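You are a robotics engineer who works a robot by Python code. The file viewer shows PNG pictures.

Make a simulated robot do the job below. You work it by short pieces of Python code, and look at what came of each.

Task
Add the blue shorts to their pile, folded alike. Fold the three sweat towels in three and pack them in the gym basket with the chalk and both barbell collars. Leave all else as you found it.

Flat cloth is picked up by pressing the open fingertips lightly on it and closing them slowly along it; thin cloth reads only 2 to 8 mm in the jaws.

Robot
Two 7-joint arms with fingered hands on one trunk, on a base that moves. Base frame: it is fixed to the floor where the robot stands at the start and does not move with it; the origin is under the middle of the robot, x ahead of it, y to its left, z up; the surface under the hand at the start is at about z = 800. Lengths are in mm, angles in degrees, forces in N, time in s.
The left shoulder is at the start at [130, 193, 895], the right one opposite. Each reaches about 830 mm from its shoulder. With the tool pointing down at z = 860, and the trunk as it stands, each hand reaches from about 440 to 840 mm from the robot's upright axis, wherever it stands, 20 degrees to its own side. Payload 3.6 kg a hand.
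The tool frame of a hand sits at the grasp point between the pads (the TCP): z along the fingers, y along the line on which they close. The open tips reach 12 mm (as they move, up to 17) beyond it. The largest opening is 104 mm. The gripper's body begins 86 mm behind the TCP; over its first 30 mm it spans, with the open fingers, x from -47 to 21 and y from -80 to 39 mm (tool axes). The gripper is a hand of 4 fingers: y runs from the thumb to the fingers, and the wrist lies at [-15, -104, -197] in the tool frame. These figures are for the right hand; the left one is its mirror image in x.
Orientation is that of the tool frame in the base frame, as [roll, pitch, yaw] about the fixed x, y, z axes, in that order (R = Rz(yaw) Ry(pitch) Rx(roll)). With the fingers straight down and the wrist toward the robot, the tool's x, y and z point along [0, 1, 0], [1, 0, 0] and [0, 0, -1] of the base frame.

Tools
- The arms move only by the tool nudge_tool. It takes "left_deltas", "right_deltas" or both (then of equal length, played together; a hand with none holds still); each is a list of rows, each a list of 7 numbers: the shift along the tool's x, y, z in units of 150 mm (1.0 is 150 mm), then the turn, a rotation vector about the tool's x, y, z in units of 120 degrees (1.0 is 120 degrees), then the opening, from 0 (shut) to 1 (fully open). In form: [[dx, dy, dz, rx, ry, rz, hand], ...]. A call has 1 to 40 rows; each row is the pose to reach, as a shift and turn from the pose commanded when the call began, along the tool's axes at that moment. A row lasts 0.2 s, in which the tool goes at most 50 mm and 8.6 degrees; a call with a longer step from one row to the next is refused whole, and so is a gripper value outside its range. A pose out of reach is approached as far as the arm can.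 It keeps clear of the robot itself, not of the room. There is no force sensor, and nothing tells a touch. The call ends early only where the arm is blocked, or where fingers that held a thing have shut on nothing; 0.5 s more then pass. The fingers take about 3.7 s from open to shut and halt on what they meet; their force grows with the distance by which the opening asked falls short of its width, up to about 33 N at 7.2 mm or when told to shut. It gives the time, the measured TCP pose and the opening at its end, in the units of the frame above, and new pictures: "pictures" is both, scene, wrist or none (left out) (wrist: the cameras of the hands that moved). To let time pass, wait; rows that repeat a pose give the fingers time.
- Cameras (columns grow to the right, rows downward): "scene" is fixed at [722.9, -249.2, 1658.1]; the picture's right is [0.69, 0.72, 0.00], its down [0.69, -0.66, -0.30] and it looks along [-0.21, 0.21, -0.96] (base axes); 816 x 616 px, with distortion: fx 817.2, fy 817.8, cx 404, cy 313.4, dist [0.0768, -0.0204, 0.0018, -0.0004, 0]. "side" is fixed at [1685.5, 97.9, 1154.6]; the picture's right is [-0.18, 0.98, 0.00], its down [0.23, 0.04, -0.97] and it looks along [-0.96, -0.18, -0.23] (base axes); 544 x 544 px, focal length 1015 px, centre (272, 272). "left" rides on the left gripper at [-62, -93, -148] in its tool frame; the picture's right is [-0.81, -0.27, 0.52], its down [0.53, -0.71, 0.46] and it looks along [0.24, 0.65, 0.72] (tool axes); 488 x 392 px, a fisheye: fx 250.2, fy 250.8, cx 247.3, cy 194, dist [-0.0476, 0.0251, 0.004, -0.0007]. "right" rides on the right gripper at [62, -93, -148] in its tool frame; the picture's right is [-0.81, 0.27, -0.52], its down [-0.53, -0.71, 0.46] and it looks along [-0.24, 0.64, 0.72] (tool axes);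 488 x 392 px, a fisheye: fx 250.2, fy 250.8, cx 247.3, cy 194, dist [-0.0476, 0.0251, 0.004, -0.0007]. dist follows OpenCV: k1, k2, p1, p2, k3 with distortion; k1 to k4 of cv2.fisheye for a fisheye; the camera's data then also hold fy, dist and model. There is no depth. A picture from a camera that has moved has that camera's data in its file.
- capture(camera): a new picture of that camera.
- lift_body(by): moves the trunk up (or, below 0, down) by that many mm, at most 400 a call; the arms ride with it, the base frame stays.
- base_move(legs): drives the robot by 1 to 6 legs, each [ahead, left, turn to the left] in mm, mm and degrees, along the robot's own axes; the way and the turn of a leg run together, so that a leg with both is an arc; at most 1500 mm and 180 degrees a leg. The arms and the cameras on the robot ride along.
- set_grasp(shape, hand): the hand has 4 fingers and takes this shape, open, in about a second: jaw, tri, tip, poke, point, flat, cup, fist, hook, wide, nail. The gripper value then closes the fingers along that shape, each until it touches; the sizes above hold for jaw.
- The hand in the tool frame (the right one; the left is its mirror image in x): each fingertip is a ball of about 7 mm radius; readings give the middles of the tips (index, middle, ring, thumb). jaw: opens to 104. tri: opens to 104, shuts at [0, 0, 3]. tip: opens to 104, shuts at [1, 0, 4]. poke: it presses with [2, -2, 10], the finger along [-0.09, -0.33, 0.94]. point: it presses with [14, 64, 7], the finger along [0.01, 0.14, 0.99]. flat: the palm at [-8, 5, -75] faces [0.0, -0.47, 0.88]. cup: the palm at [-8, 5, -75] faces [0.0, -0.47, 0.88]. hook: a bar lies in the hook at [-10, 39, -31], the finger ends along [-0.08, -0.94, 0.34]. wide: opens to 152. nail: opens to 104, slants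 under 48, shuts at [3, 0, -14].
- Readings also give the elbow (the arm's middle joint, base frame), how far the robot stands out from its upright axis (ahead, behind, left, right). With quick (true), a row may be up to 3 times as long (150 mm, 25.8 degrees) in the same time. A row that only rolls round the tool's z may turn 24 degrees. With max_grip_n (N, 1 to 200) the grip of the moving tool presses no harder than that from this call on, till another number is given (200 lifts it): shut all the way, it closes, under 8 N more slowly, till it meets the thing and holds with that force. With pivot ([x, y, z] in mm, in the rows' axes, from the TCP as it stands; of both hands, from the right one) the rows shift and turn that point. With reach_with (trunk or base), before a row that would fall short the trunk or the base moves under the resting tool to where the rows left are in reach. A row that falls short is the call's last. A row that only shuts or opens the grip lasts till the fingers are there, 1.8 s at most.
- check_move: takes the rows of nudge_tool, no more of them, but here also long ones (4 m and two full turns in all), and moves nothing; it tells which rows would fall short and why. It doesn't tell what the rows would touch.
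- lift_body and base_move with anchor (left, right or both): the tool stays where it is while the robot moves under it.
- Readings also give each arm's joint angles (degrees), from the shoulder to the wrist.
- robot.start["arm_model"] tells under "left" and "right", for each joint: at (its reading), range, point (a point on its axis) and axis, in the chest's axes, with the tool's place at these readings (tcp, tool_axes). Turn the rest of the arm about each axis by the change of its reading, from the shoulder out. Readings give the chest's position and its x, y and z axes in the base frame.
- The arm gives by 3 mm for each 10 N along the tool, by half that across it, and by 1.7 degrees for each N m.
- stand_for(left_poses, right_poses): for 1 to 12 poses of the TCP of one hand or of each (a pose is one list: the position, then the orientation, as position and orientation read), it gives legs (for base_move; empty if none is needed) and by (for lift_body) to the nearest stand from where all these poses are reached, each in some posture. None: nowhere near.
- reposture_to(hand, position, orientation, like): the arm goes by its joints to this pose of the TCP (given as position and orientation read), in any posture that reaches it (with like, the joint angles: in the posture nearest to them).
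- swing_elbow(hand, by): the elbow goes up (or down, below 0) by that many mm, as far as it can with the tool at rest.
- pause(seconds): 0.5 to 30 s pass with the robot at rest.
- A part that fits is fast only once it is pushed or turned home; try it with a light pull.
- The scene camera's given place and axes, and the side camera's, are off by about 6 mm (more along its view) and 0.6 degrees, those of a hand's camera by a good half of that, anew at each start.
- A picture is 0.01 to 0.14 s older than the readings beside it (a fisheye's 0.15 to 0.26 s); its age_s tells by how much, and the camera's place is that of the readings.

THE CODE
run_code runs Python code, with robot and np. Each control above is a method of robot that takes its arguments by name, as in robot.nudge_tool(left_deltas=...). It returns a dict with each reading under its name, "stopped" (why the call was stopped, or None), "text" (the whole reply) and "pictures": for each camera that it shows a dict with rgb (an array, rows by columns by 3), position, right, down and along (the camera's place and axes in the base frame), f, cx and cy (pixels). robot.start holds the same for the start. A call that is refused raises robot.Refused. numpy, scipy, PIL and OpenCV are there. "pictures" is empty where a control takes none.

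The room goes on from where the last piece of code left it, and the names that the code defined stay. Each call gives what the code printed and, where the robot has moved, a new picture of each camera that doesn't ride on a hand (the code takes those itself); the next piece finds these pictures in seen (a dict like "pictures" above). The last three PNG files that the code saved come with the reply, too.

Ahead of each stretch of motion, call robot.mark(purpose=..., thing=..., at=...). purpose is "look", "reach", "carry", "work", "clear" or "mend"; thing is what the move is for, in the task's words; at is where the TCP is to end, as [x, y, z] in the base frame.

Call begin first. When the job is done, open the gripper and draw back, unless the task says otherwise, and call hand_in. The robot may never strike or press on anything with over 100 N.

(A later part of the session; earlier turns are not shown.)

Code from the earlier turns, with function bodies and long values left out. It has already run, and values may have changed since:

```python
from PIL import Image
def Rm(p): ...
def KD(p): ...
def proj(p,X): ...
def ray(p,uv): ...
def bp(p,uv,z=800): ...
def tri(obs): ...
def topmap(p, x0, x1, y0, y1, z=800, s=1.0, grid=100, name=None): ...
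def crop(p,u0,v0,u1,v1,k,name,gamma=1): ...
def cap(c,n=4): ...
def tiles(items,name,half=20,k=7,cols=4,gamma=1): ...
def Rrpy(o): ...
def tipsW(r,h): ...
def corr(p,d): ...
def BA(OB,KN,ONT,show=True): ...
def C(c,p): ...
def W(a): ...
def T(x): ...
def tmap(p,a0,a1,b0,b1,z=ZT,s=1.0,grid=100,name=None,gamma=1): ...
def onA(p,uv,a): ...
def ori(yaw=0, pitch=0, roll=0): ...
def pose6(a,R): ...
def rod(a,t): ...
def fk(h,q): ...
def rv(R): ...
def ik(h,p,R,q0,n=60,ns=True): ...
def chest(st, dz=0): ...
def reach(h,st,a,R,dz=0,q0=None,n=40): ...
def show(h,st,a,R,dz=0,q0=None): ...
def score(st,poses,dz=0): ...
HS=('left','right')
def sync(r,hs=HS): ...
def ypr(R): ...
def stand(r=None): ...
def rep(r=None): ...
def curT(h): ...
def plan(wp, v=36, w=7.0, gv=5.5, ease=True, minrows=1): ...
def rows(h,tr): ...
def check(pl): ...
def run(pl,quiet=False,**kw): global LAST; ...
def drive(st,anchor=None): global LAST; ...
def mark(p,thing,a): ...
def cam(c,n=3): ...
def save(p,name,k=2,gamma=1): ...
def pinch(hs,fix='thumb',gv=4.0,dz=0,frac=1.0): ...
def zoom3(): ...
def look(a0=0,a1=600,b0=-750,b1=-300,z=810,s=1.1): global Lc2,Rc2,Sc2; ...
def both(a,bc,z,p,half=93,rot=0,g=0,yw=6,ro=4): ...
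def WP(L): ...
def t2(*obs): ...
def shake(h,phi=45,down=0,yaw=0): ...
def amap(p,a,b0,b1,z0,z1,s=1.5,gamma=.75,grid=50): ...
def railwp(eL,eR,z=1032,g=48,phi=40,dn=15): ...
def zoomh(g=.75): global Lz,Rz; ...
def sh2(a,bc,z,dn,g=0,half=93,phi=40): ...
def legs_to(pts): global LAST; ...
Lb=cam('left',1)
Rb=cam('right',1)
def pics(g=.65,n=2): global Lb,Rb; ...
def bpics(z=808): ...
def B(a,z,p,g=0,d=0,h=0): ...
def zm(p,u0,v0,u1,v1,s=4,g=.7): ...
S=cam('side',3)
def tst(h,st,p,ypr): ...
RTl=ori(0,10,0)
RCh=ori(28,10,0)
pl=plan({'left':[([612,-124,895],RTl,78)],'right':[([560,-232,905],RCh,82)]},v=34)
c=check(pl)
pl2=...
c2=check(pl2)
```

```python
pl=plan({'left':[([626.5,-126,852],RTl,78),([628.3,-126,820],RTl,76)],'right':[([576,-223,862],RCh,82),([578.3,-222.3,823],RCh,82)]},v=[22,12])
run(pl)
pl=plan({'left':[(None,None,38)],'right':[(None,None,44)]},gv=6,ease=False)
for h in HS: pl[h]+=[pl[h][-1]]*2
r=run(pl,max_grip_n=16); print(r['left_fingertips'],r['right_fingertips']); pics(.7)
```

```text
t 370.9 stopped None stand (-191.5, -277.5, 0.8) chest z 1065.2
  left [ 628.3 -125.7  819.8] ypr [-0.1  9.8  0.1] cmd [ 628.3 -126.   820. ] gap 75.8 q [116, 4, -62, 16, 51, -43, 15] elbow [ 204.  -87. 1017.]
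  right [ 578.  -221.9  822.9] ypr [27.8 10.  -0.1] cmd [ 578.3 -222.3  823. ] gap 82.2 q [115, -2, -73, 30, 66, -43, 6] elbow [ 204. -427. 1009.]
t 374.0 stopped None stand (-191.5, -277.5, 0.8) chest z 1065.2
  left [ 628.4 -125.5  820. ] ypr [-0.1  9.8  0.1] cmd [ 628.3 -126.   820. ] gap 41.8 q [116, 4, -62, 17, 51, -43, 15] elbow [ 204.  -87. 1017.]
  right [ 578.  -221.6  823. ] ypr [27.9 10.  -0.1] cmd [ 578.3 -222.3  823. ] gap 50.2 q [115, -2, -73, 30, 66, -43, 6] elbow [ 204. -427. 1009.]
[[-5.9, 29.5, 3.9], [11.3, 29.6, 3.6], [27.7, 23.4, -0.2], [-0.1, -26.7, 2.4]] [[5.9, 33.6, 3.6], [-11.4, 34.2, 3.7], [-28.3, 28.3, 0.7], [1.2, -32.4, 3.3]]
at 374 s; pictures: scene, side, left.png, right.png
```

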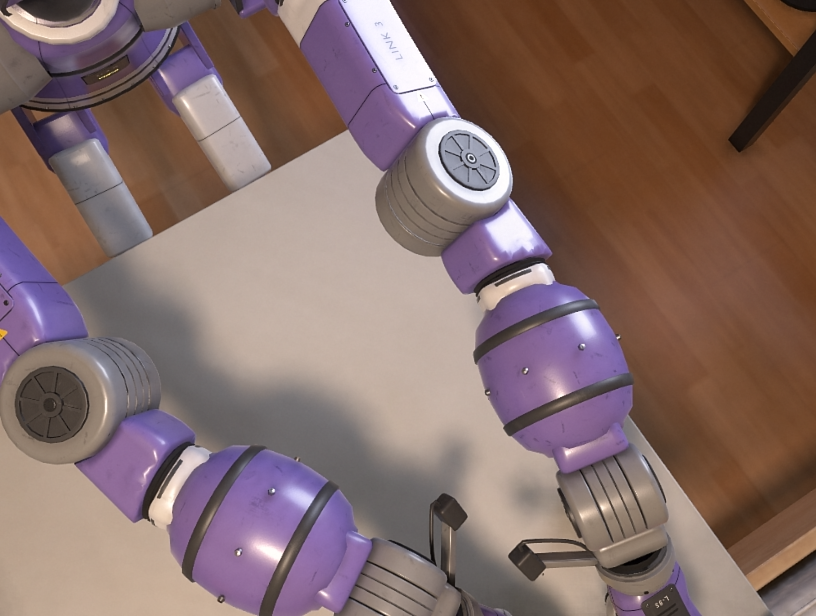

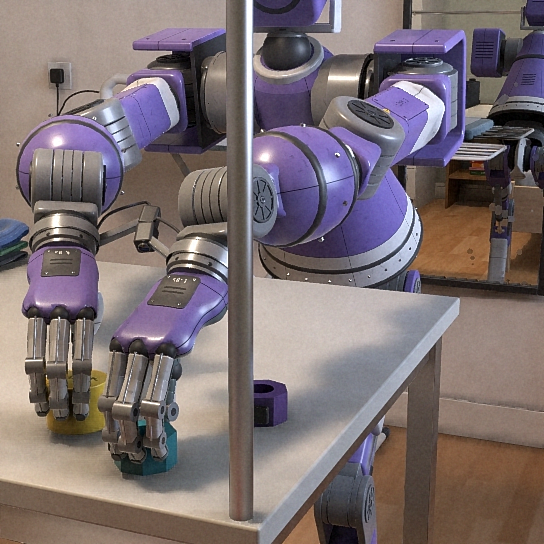

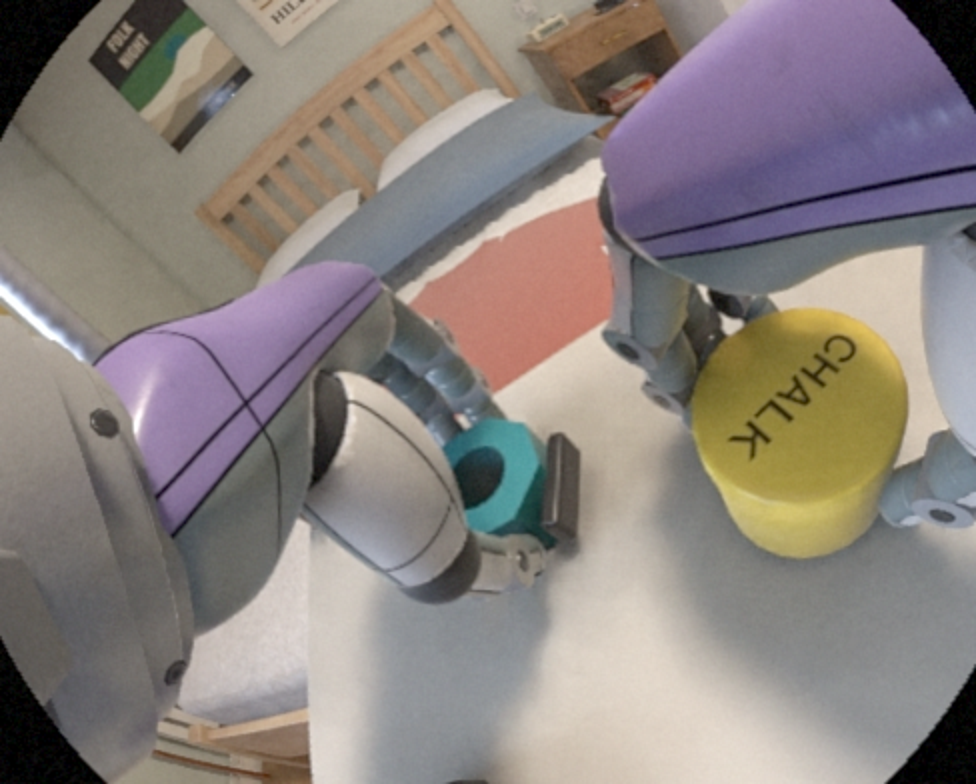

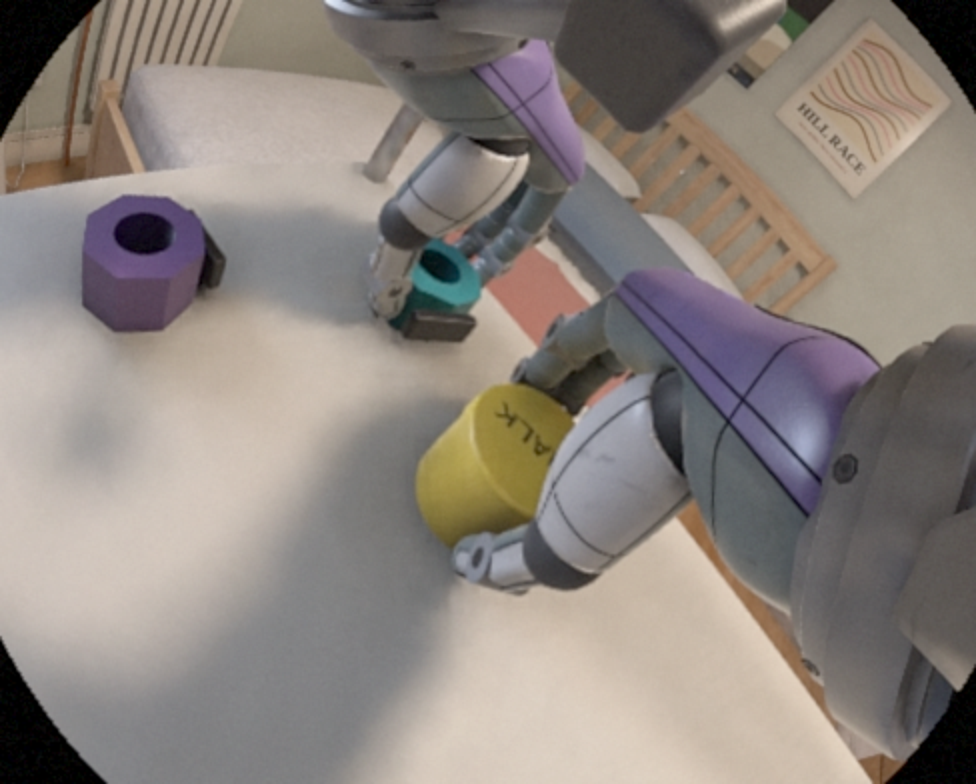

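```python
mark('carry','chalk and teal barbell collar',[592,-683,828])
RC0=ori(0,10,0)
pl=plan({'left':[([624,-126,850],RTl,None),([570,-150,930],ori(-10,10,0),None),([500,-175,975],ori(-30,10,0),None)],
         'right':[([575,-224,855],RCh,None),([570,-290,935],ori(14,10,0),None),([585,-368,975],RC0,None)]},v=[14,30,30])
c=check(pl); print(c['text'][:30])
r=run(pl); print(r['left_fingertips'],r['right_fingertips']); pics(.7)
```

```text
rows 11 every row is in reach
left fingertips at the last pose, as now bent (base frame): [[819.0, -192.0, 976.0], [831.0, -180.0, 976.0], [837.0, -162.0, 979.0], [782.0, -151.0, 967.0]]
right fingertips at the last pose, as now bent (base frame): [[880.0, -376.0, 977.0], [876.0, -392.0, 977.0], [866.0, -408.0, 979.0], [815.0, -368.0, 966.0]]
every row is in reach
left fin
t 376.7 stopped None stand (-191.5, -277.5, 0.8) chest z 1064.2
  left [ 499.3 -174.4  974.8] ypr [-29.9   9.9   0. ] cmd [ 500. -175.  975.] gap 41.3 q [119, 32, -60, 78, 69, -68, 11] elbow [ 170.   60. 1036.]
  right [ 584.9 -367.6  975.2] ypr [-0.1  9.9  0.1] cmd [ 585. -368.  975.] gap 49.4 q [130, 16, -78, 51, 57, -66, 39] elbow [ 204. -525. 1086.]
[[-6.2, 27.6, 3.8], [11.3, 29.6, 3.6], [27.7, 23.4, -0.2], [0.9, -27.6, 2.9]] [[5.7, 34.6, 4.2], [-11.4, 34.2, 3.7], [-28.3, 28.3, 0.7], [0.4, -32.0, 2.5]]
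at 377 s; pictures: scene, side, left.png, right.png
```

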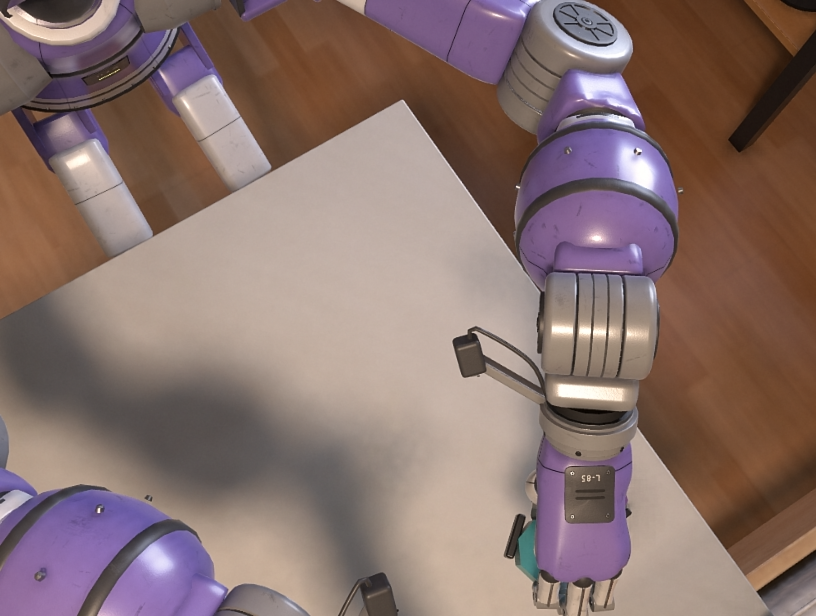

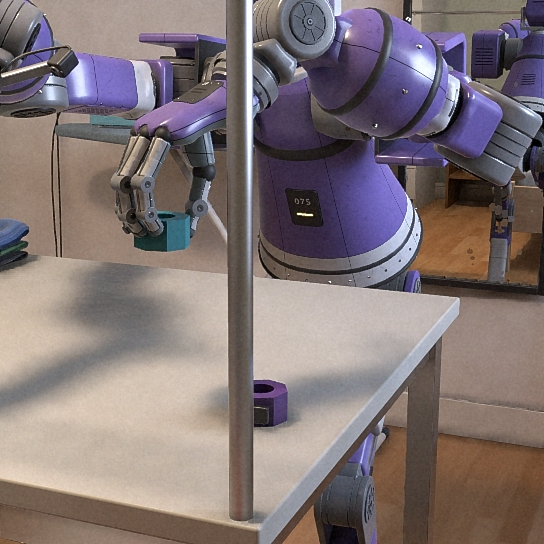

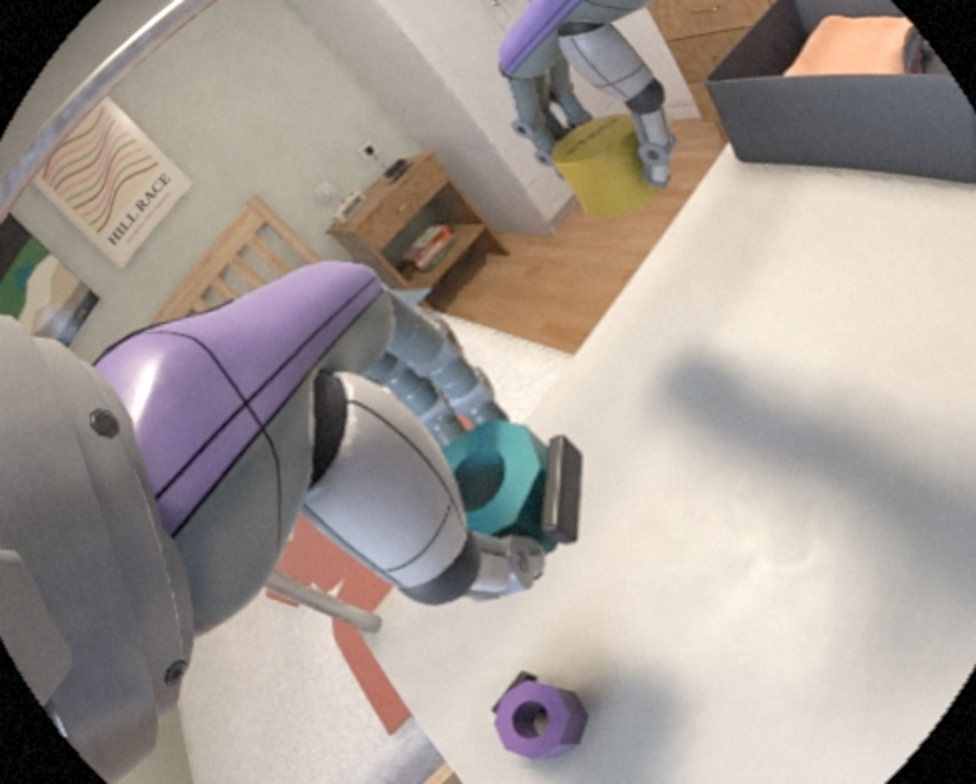

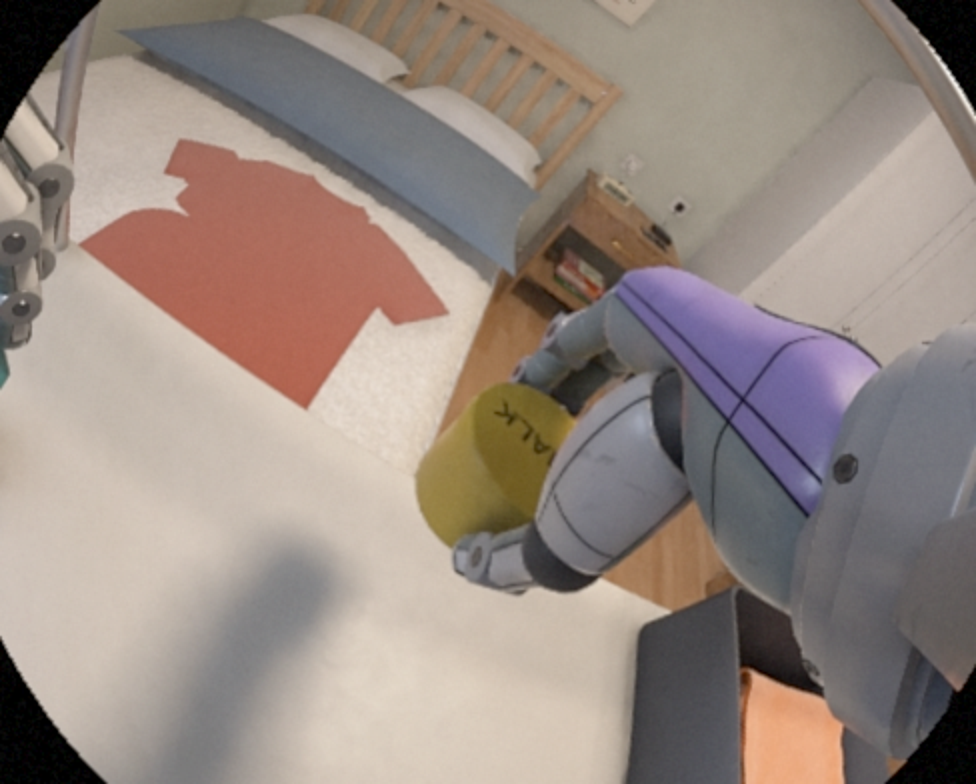

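```python
drive((-190,-590,0))
pics(.6,3)
Image.fromarray(np.hstack([tmap(p,350,700,-850,-590,z=z,s=1.4,gamma=.55,grid=50) for p,z in ((Lb,912),(Rb,912),(Rb,846),(Rb,804))])).save('a.png')
```

```text
t 380.3 stopped None stand (-192.4, -591.0, -0.2) chest z 1064.2
  left [ 501.7 -496.6  974.6] ypr [-30.7   9.9  -0.1] cmd [ 501.7 -496.6  974.6] gap 40.6 q [119, 32, -60, 77, 69, -69, 11] elbow [ 176. -258. 1036.]
  right [ 583.9 -691.2  974.7] ypr [-1.   9.9  0. ] cmd [ 583.9 -691.2  974.7] gap 49.3 q [130, 16, -78, 52, 57, -66, 39] elbow [ 202. -842. 1086.]
at 380 s; pictures: scene, side, left.png, right.png, a.png
```

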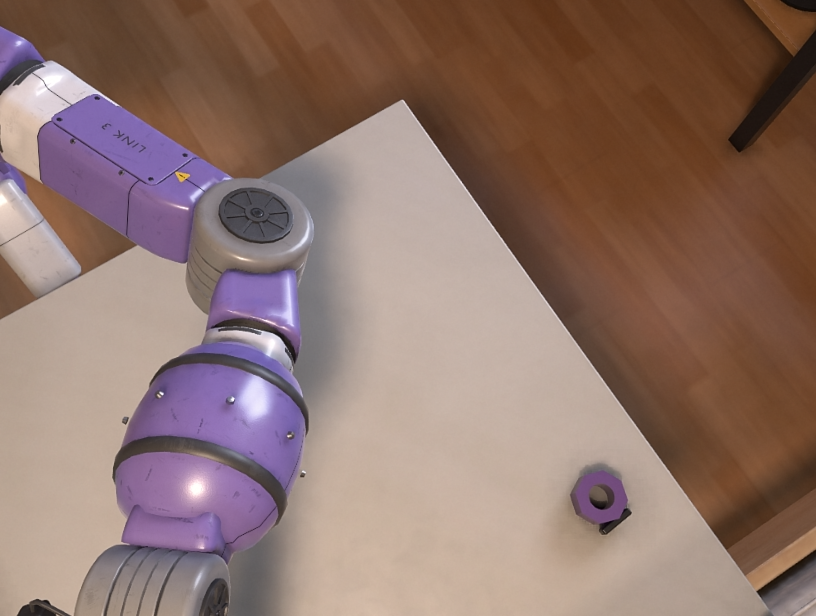

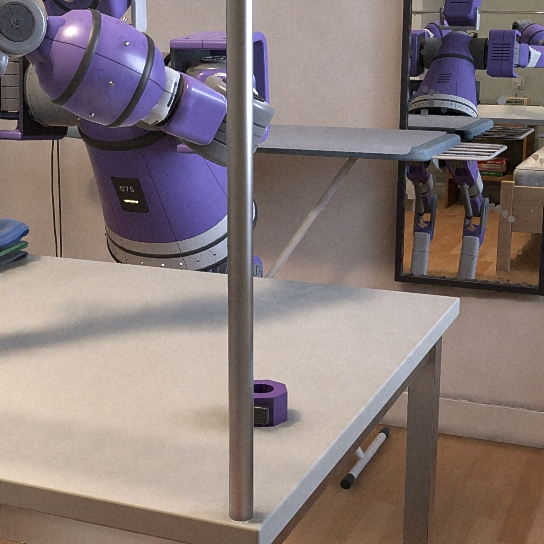

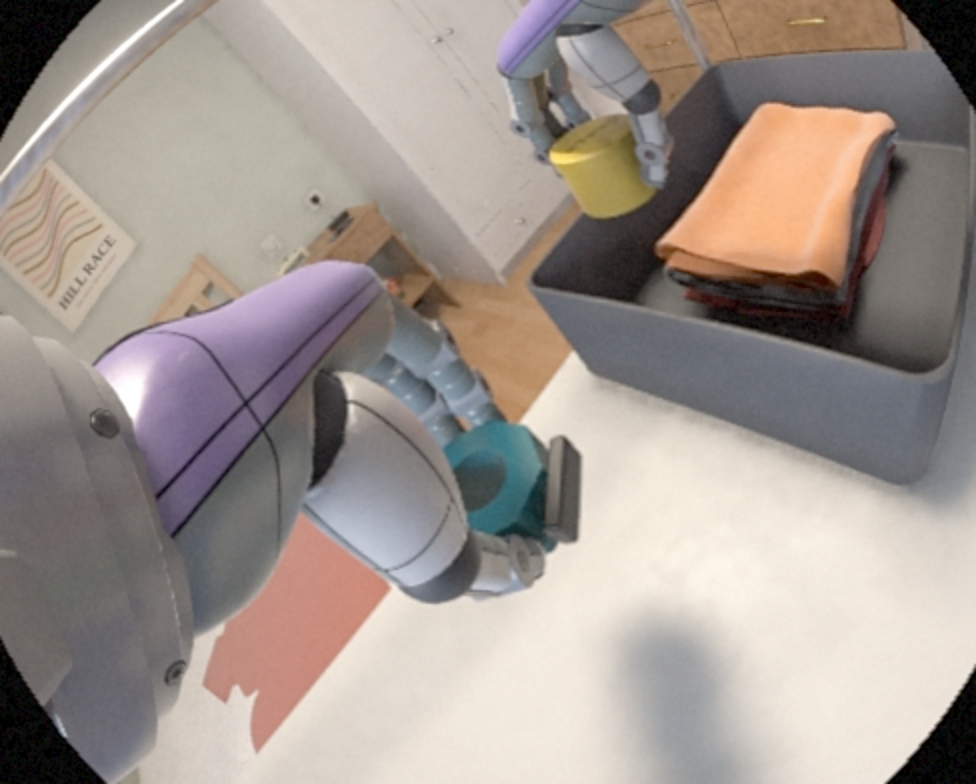

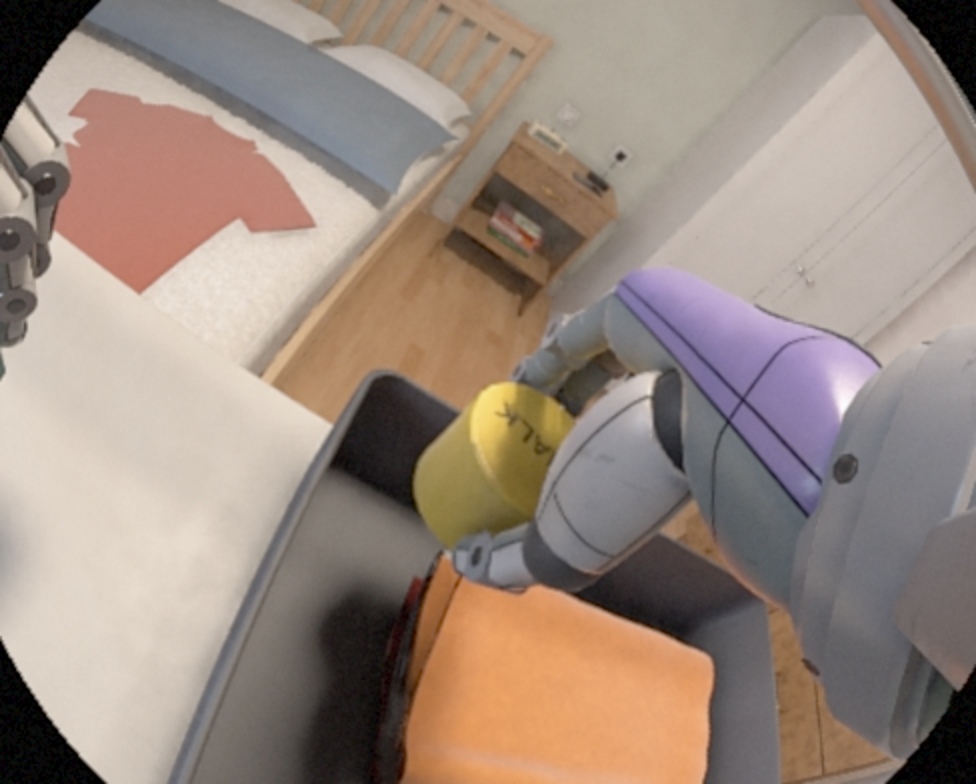

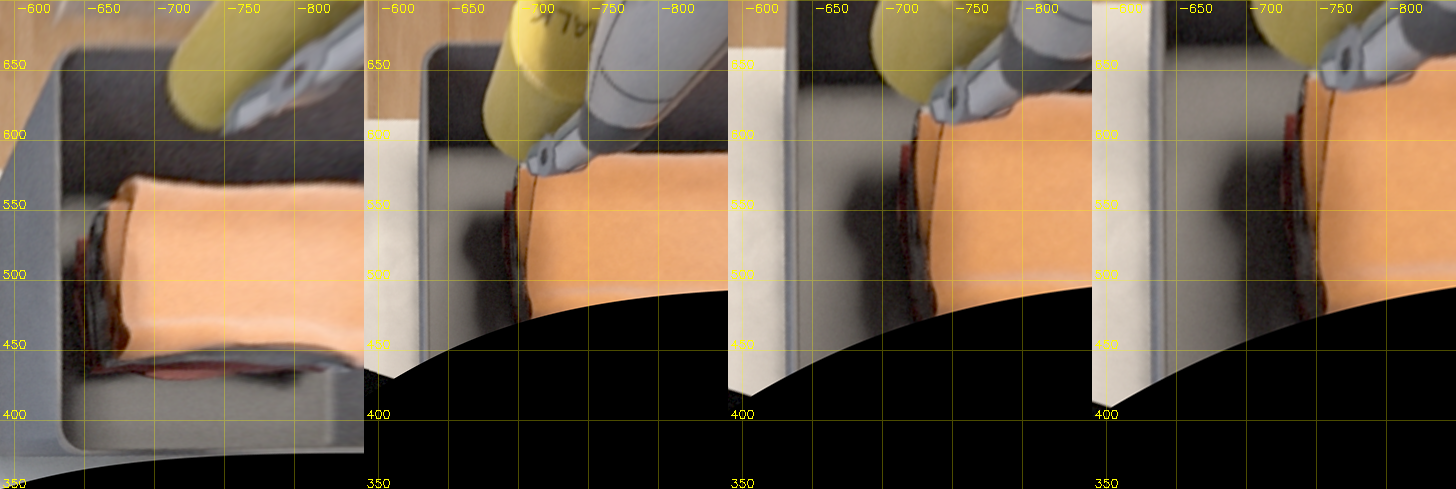

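```python
mark('carry','chalk',[590,-680,826.5])
pl=plan({'right':[([589,-681,935],RC0,None),([590,-680,842],RC0,None),([590,-680,826.5],RC0,None)]},v=[22,26,8])
c=check(pl); print(c['text'][:30])
r=run(pl); print(r['right_fingertips']); pics(.6)
```

```text
rows 9 every row is in reach
right fingertips at the last pose, as now bent (base frame): [[821.0, -682.0, 829.0], [817.0, -699.0, 829.0], [807.0, -714.0, 831.0], [757.0, -674.0, 818.0]]
every row is in reach
right fi
t 382.2 stopped None stand (-192.4, -591.2, -0.2) chest z 1063.4
  left [ 501.6 -496.6  974.7] ypr [-30.7   9.9  -0.1] cmd [ 501.7 -496.6  974.6] gap 40.6 q [119, 32, -60, 77, 69, -69, 11] elbow [ 176. -258. 1036.]
  right [ 590.2 -680.2  827.6] ypr [0.  9.9 0. ] cmd [ 590.  -680.   826.5] gap 49.0 q [117, 15, -82, 51, 48, -53, 46] elbow [ 202. -838. 1012.]
[[6.4, 33.7, 3.8], [-12.2, 33.2, 3.5], [-28.3, 28.3, 0.7], [0.1, -31.5, 3.7]]
at 382 s; pictures: scene, side, left.png, right.png
```

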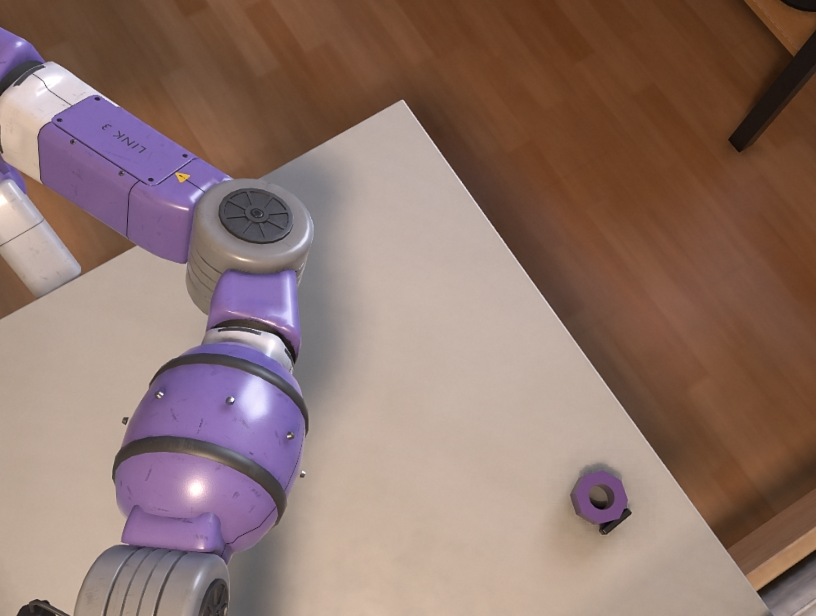

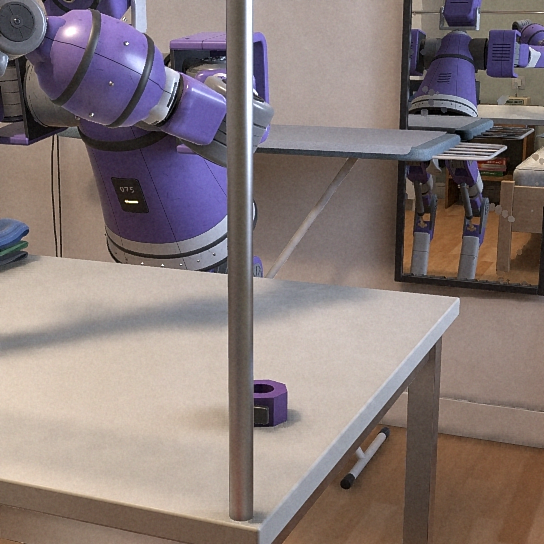

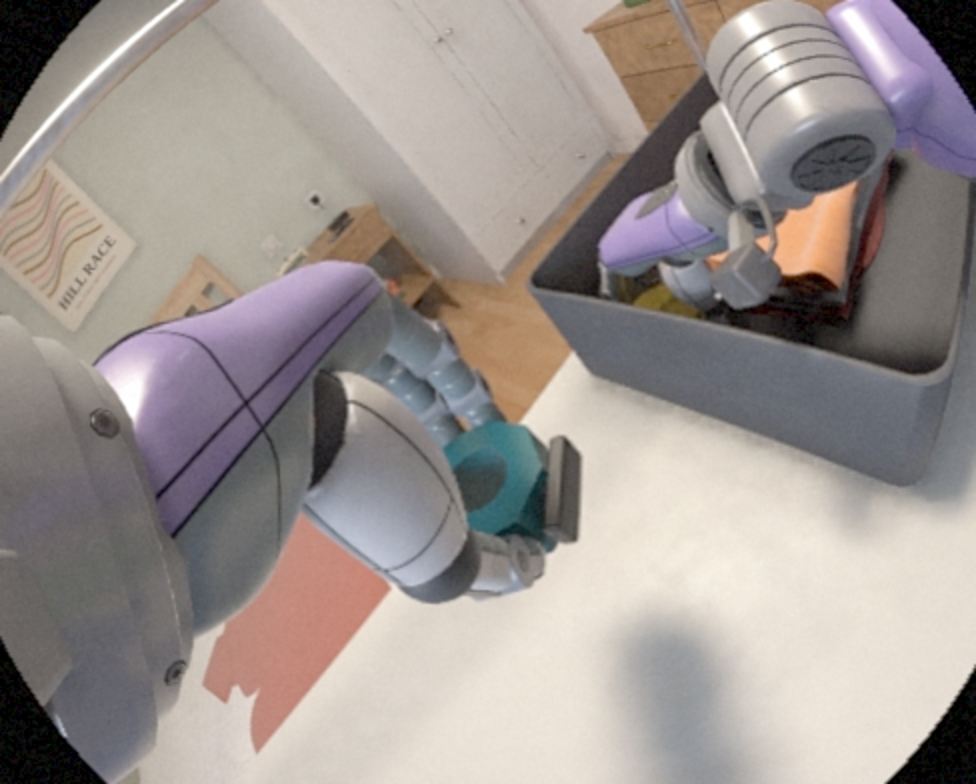

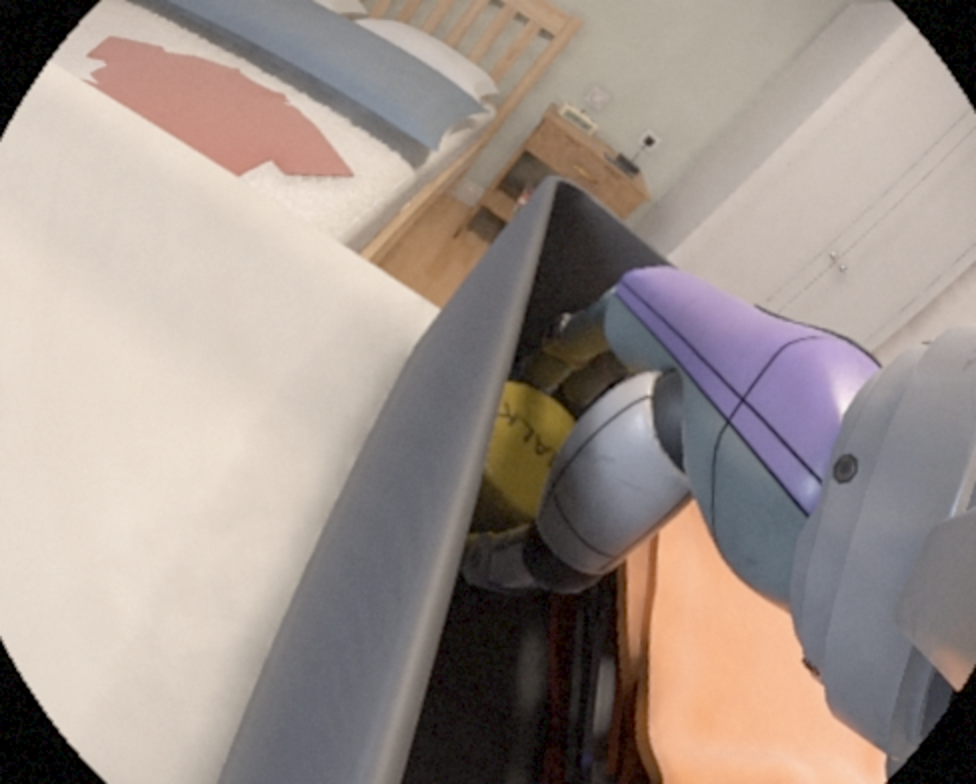

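```python
mark('clear','chalk',[385,-925,1030])
pl=plan({'right':[([590,-680,828],RC0,73),([589,-680,868],RC0,74),([583,-686,950],RC0,74)]},v=[10,16,30],gv=6); run(pl)
mark('carry','teal barbell collar',[424,-758,824])
RT2=ori(-88,10,0)
pl=plan({'right':[([520,-790,1005],RC0,74),([385,-925,1030],ori(8,10,0),74)],'left':[([470,-580,975],ori(-52,10,0),None),([424,-756,955],RT2,None)]},v=34)
c=check(pl); print(c['text'][:30])
pl3=plan({'left':[([470,-580,975],ori(-52,10,0),None),([424,-756,955],RT2,None),([424,-758,824],RT2,None)],'right':[([520,-790,1005],RC0,74),([385,-925,1030],ori(8,10,0),74),(None,None,None)]},v=34); print(check(pl3)['text'][:30])
if 'every row' in c['text']:
    run(pl); pics(.6,3)
    Image.fromarray(np.hstack([tmap(p,350,700,-880,-600,z=z,s=1.4,gamma=.55,grid=50) for p,z in ((Lb,912),(Lb,812),(Rb,912),(Rb,812))])).save('a.png')
```

```text
t 385.7 stopped None stand (-192.4, -591.2, -0.2) chest z 1064.0
  left [ 501.6 -496.5  974.5] ypr [-30.7   9.9  -0.1] cmd [ 501.7 -496.6  974.6] gap 39.8 q [119, 32, -60, 77, 69, -69, 11] elbow [ 176. -258. 1036.]
  right [ 582.8 -685.9  950.5] ypr [ 0. 10.  0.] cmd [ 583. -686.  950.] gap 73.4 q [128, 16, -78, 54, 56, -64, 41] elbow [ 201. -846. 1072.]
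rows 12 every row is in reach
left fingertips at the last pose, as now bent (base frame): [[595.0, -748.0, 956.0], [613.0, -752.0, 956.0], [631.0, -748.0, 959.0], [613.0, -695.0, 947.0]]
right fingertips at the last pose, as now bent (base frame): [[579.0, -876.0, 1034.0], [578.0, -893.0, 1034.0], [576.0, -910.0, 1037.0], [491.0, -876.0, 1019.0]]
every row is in reach
left fin
rows 15 every row is in reach
left fingertips at the last pose, as now bent (base frame): [[595.0, -750.0, 825.0], [613.0, -754.0, 825.0], [630.0, -750.0, 828.0], [612.0, -697.0, 816.0]]
right fingertips at the last pose, as now bent (base frame): [[579.0, -876.0, 1034.0], [578.0, -893.0, 1034.0], [576.0, -910.0, 1037.0], [491.0, -876.0, 1019.0]]
every row is in reach
left fin
t 388.6 stopped None stand (-192.4, -591.2, -0.2) chest z 1063.9
  left [ 423.1 -756.3  955. ] ypr [-88.1  10.1  -0. ] cmd [ 424. -756.  955.] gap 40.6 q [124, -5, -62, 39, 101, -73, -47] elbow [ 205. -455. 1061.]
  right [ 384.9 -925.2 1029.2] ypr [ 7.9 10.3  0. ] cmd [ 385. -925. 1030.] gap 73.4 q [130, 72, -68, 102, 79, -72, 23] elbow [   18. -1072.  1074.]
at 389 s; pictures: scene, side, left.png, right.png, a.png
```

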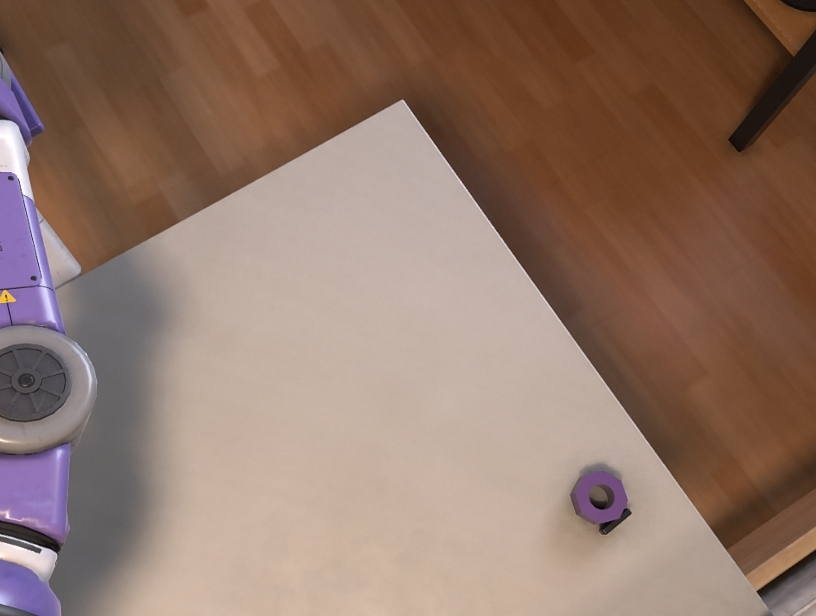

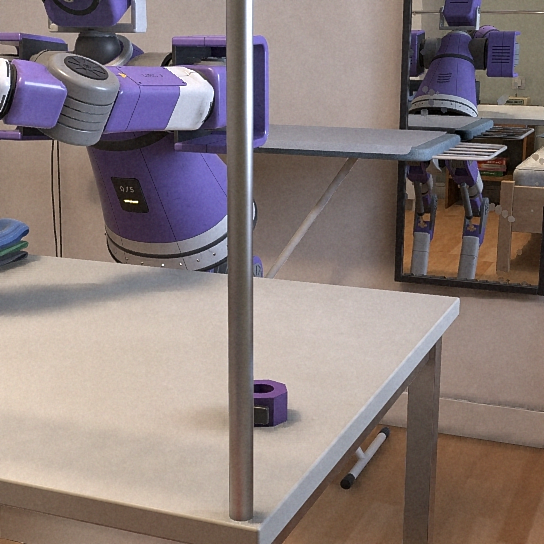

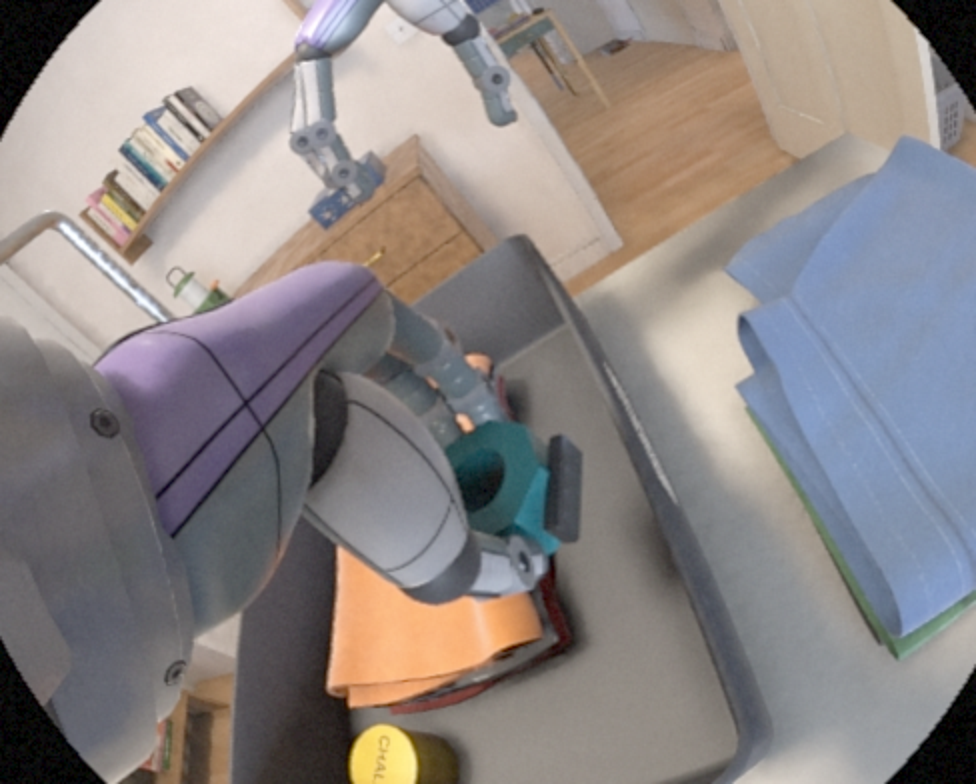

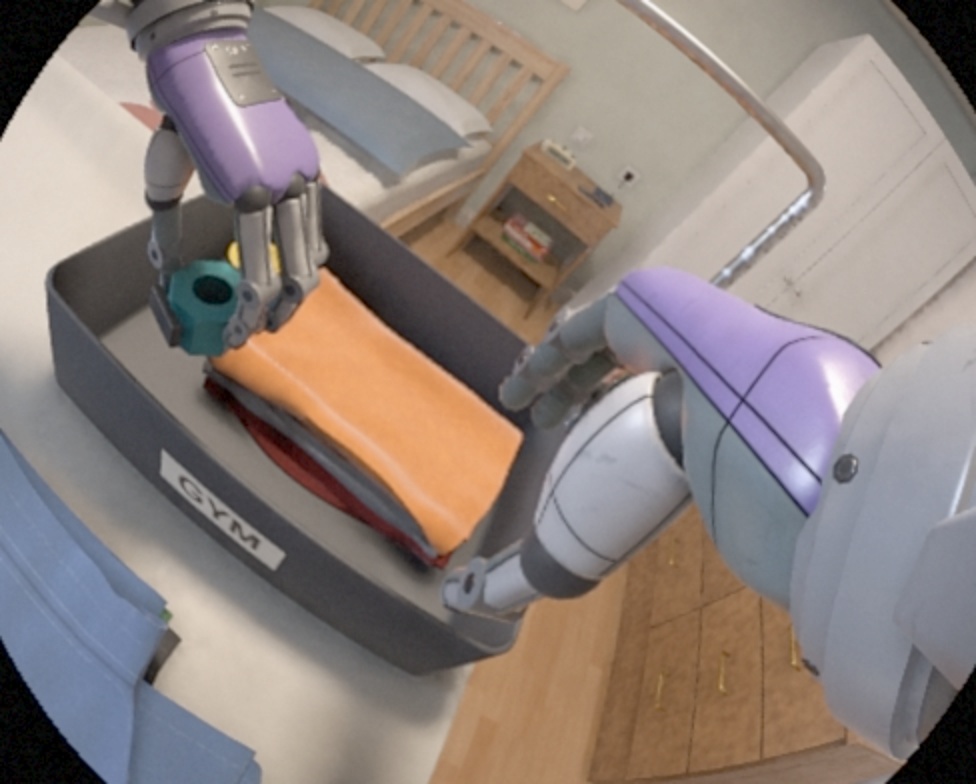

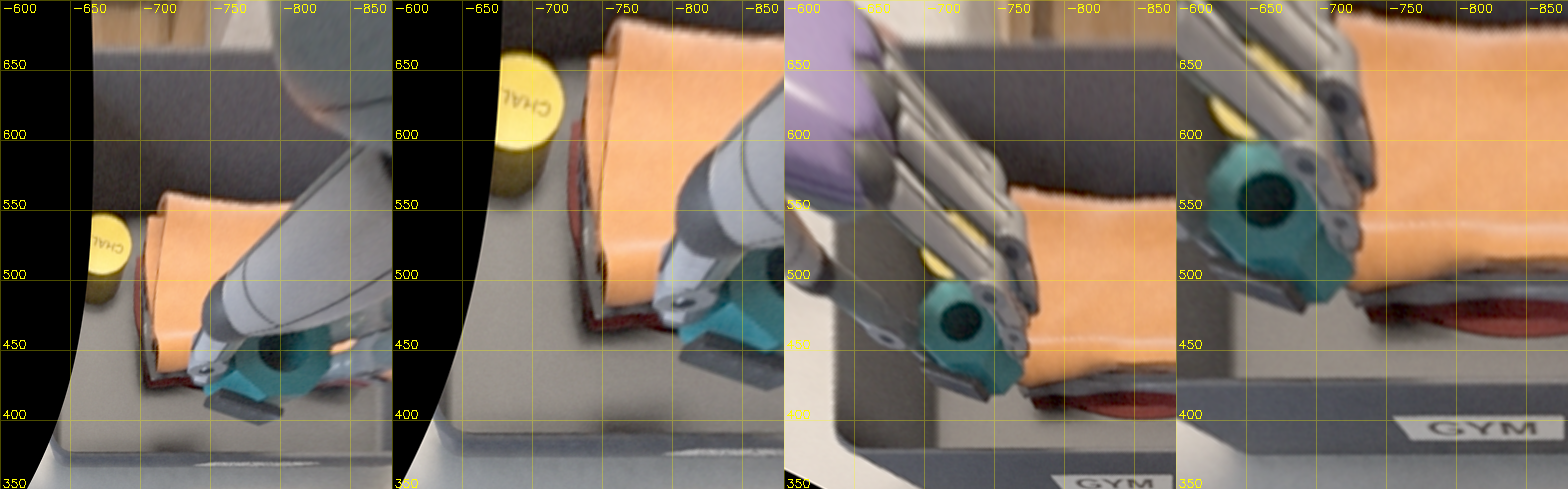

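```python
pl=plan({'left':[([422,-757,905],RT2,None),([421.5,-758,840],RT2,None),([421.5,-758,824],RT2,None)]},v=[22,24,8])
r=run(pl); print(r['left_fingertips']); pics(.6)
st=stand()
for ypr in((72.5,5,6),(72.5,7,6),(72.5,8,6)):
    tst('left',st,[499,-76,818],ypr); tst('left',st,[497,-685,823],(0,)+ypr[1:])
```

```text
t 390.9 stopped None stand (-192.4, -591.2, -0.2) chest z 1064.5
  left [ 420.9 -758.2  825.3] ypr [-88.   10.1  -0. ] cmd [ 421.5 -758.   824. ] gap 41.0 q [117, -2, -84, 42, 117, -57, -56] elbow [ 205. -440. 1014.]
  right [ 384.9 -924.9 1030.1] ypr [ 7.8 10.3 -0. ] cmd [ 385. -925. 1030.] gap 73.4 q [130, 71, -68, 102, 79, -72, 23] elbow [   18. -1071.  1075.]
[[-6.1, 28.1, 3.8], [11.3, 29.6, 3.6], [27.6, 22.1, 0.5], [0.1, -27.9, 2.4]]
l (-192.4, -591.2) [499, -76, 818] (72.5, 5, 6) err 1 q [119  25 -73  11  35 -71  64] mg 9 j4 elb [ 194. -292. 1029.]
l (-192.4, -591.2) [497, -685, 823] (0, 5, 6) err 0 q [117  -5 -84  55  40 -75  63] mg 18 j2 elb [ 206. -455. 1013.]
l (-192.4, -591.2) [499, -76, 818] (72.5, 7, 6) err 0 q [117  29 -74  21  33 -74  68] mg 19 j4 elb [ 185. -272. 1021.]
l (-192.4, -591.2) [497, -685, 823] (0, 7, 6) err 0 q [116  -4 -84  58  37 -75  64] mg 19 j2 elb [ 206. -450. 1008.]
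l (-192.4, -591.2) [499, -76, 818] (72.5, 8, 6) err 0 q [116  31 -74  24  32 -75  70] mg 22 j4 elb [ 181. -264. 1018.]
l (-192.4, -591.2) [497, -685, 823] (0, 8, 6) err 0 q [116  -3 -84  59  36 -75  65] mg 20 j2 elb [ 207. -448. 1006.]
at 391 s; pictures: scene, side, left.png, right.png
```

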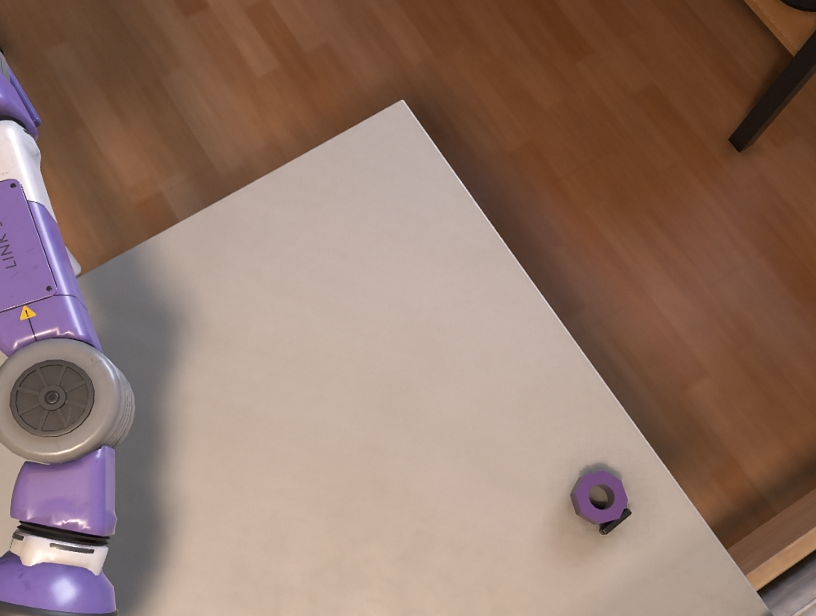

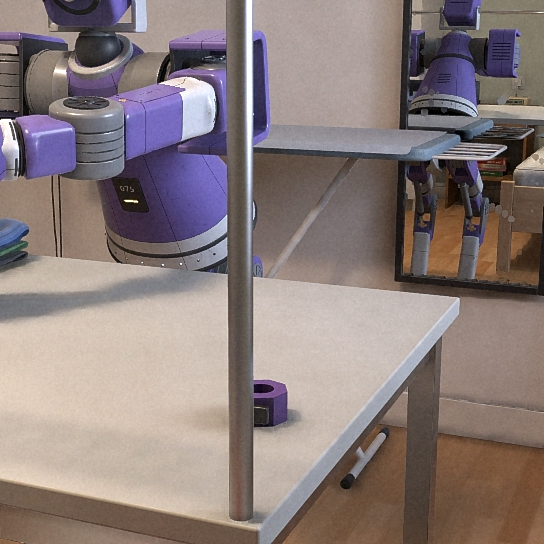

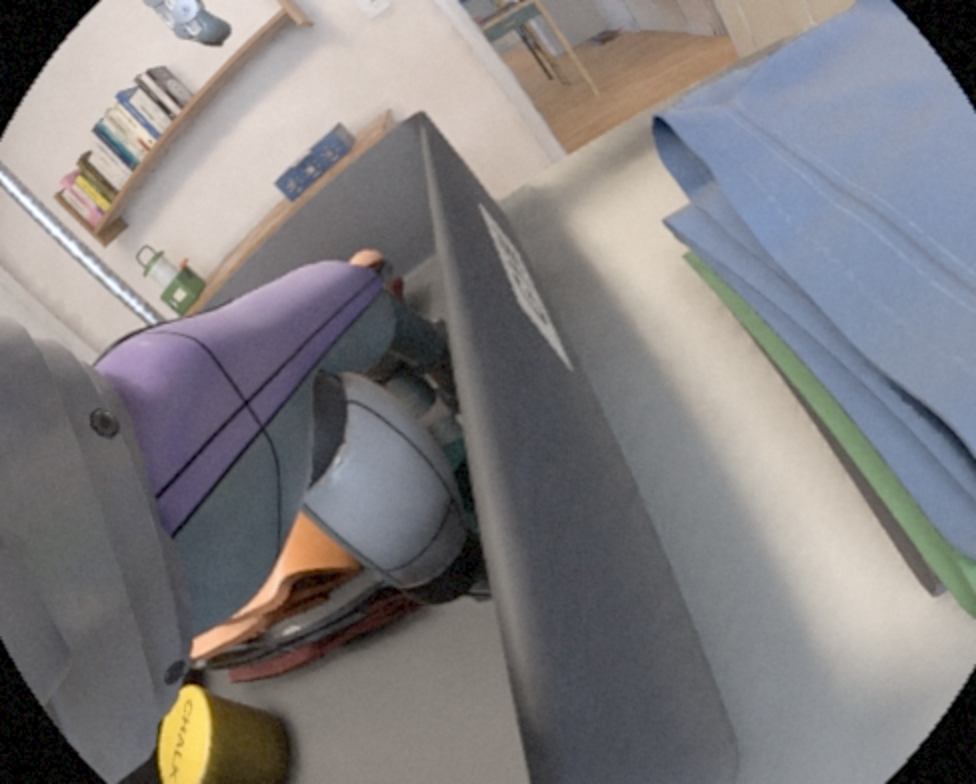

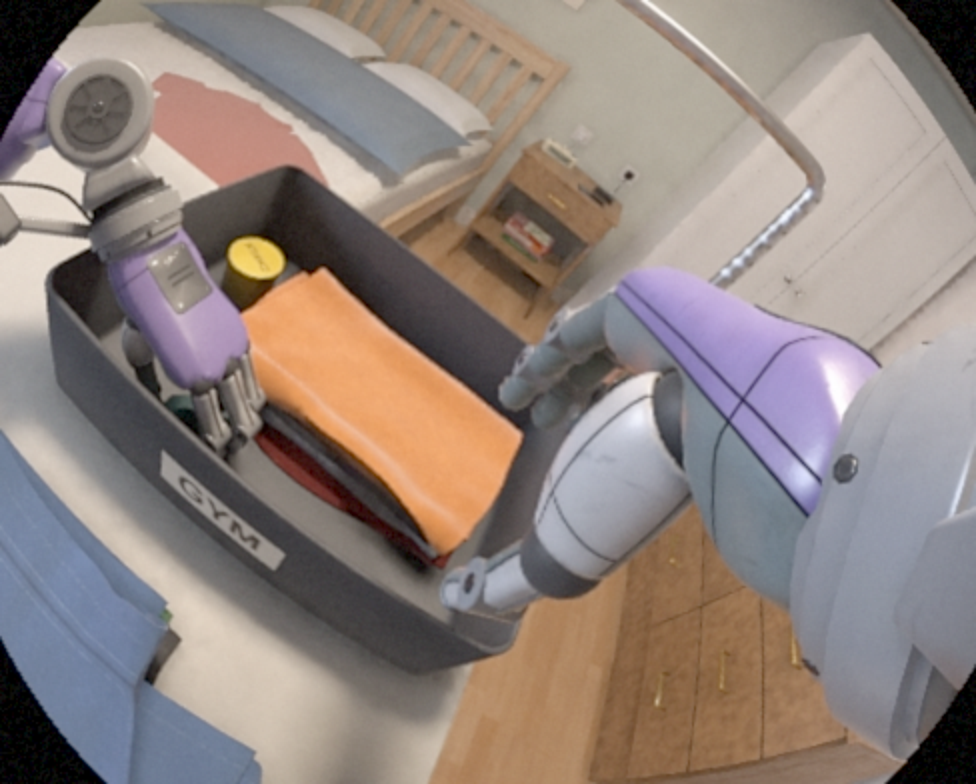

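```python
mark('clear','teal barbell collar',[422,-756,950])
RP=ori(72.5,8,6)
run(plan({'left':[([421.5,-758,826],RT2,65),([421.5,-757,860],RT2,66),([422,-754,945],RT2,68)]},v=[10,16,30],gv=6))
mark('reach','purple barbell collar',[499,-76,819])
pl=plan({'left':[([440,-620,975],ori(-52,10,1),72),([470,-350,955],ori(12,9,3),76),([496,-88,880],RP,76)]},v=40,w=7.5)
c=check(pl); print(c['text'][:30])
if 'every row' in c['text']:
    run(pl); pics(.6,3)
    Image.fromarray(np.hstack([tmap(Lb,440,560,-140,-20,z=828,s=4,gamma=.7,grid=20),tmap(Rb,350,700,-1020,-620,z=830,s=480/350,gamma=.55,grid=50)[:480]])).save('a.png')
```

```text
t 394.4 stopped None stand (-192.4, -591.2, -0.2) chest z 1064.5
Traceback (most recent call last):
  File "code106", line 3, in <module>
    run(plan({'left':[([421.5,-758,826],RT2,65),([421.5,-757,860],RT2,66),([422,-754,945],RT2,68)]},v=[10,16,30],gv=6))
    ~~~^^^^^^^^^^^^^^^^^^^^^^^^^^^^^^^^^^^^^^^^^^^^^^^^^^^^^^^^^^^^^^^^^^^^^^^^^^^^^^^^^^^^^^^^^^^^^^^^^^^^^^^^^^^^^^^^
  File "code11", line 54, in run
    if not quiet: rep(r)
                  ~~~^^^
  File "code11", line 16, in rep
    print(' ',h,T(r[h+'_position']),'ypr',ypr(Rrpy(r[h+'_orientation'])),'cmd',T(CMD[h][0]),'gap',r[h+'_finger_gap'],'q',np.round(r[h+'_joint angles']).astype(int).tolist(),'elbow',T(r[h+'_elbow']).round())
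                                          ~~~^^^^^^^^^^^^^^^^^^^^^^^^^^^
TypeError: 'tuple' object is not callable
at 394 s; pictures: scene, side
```

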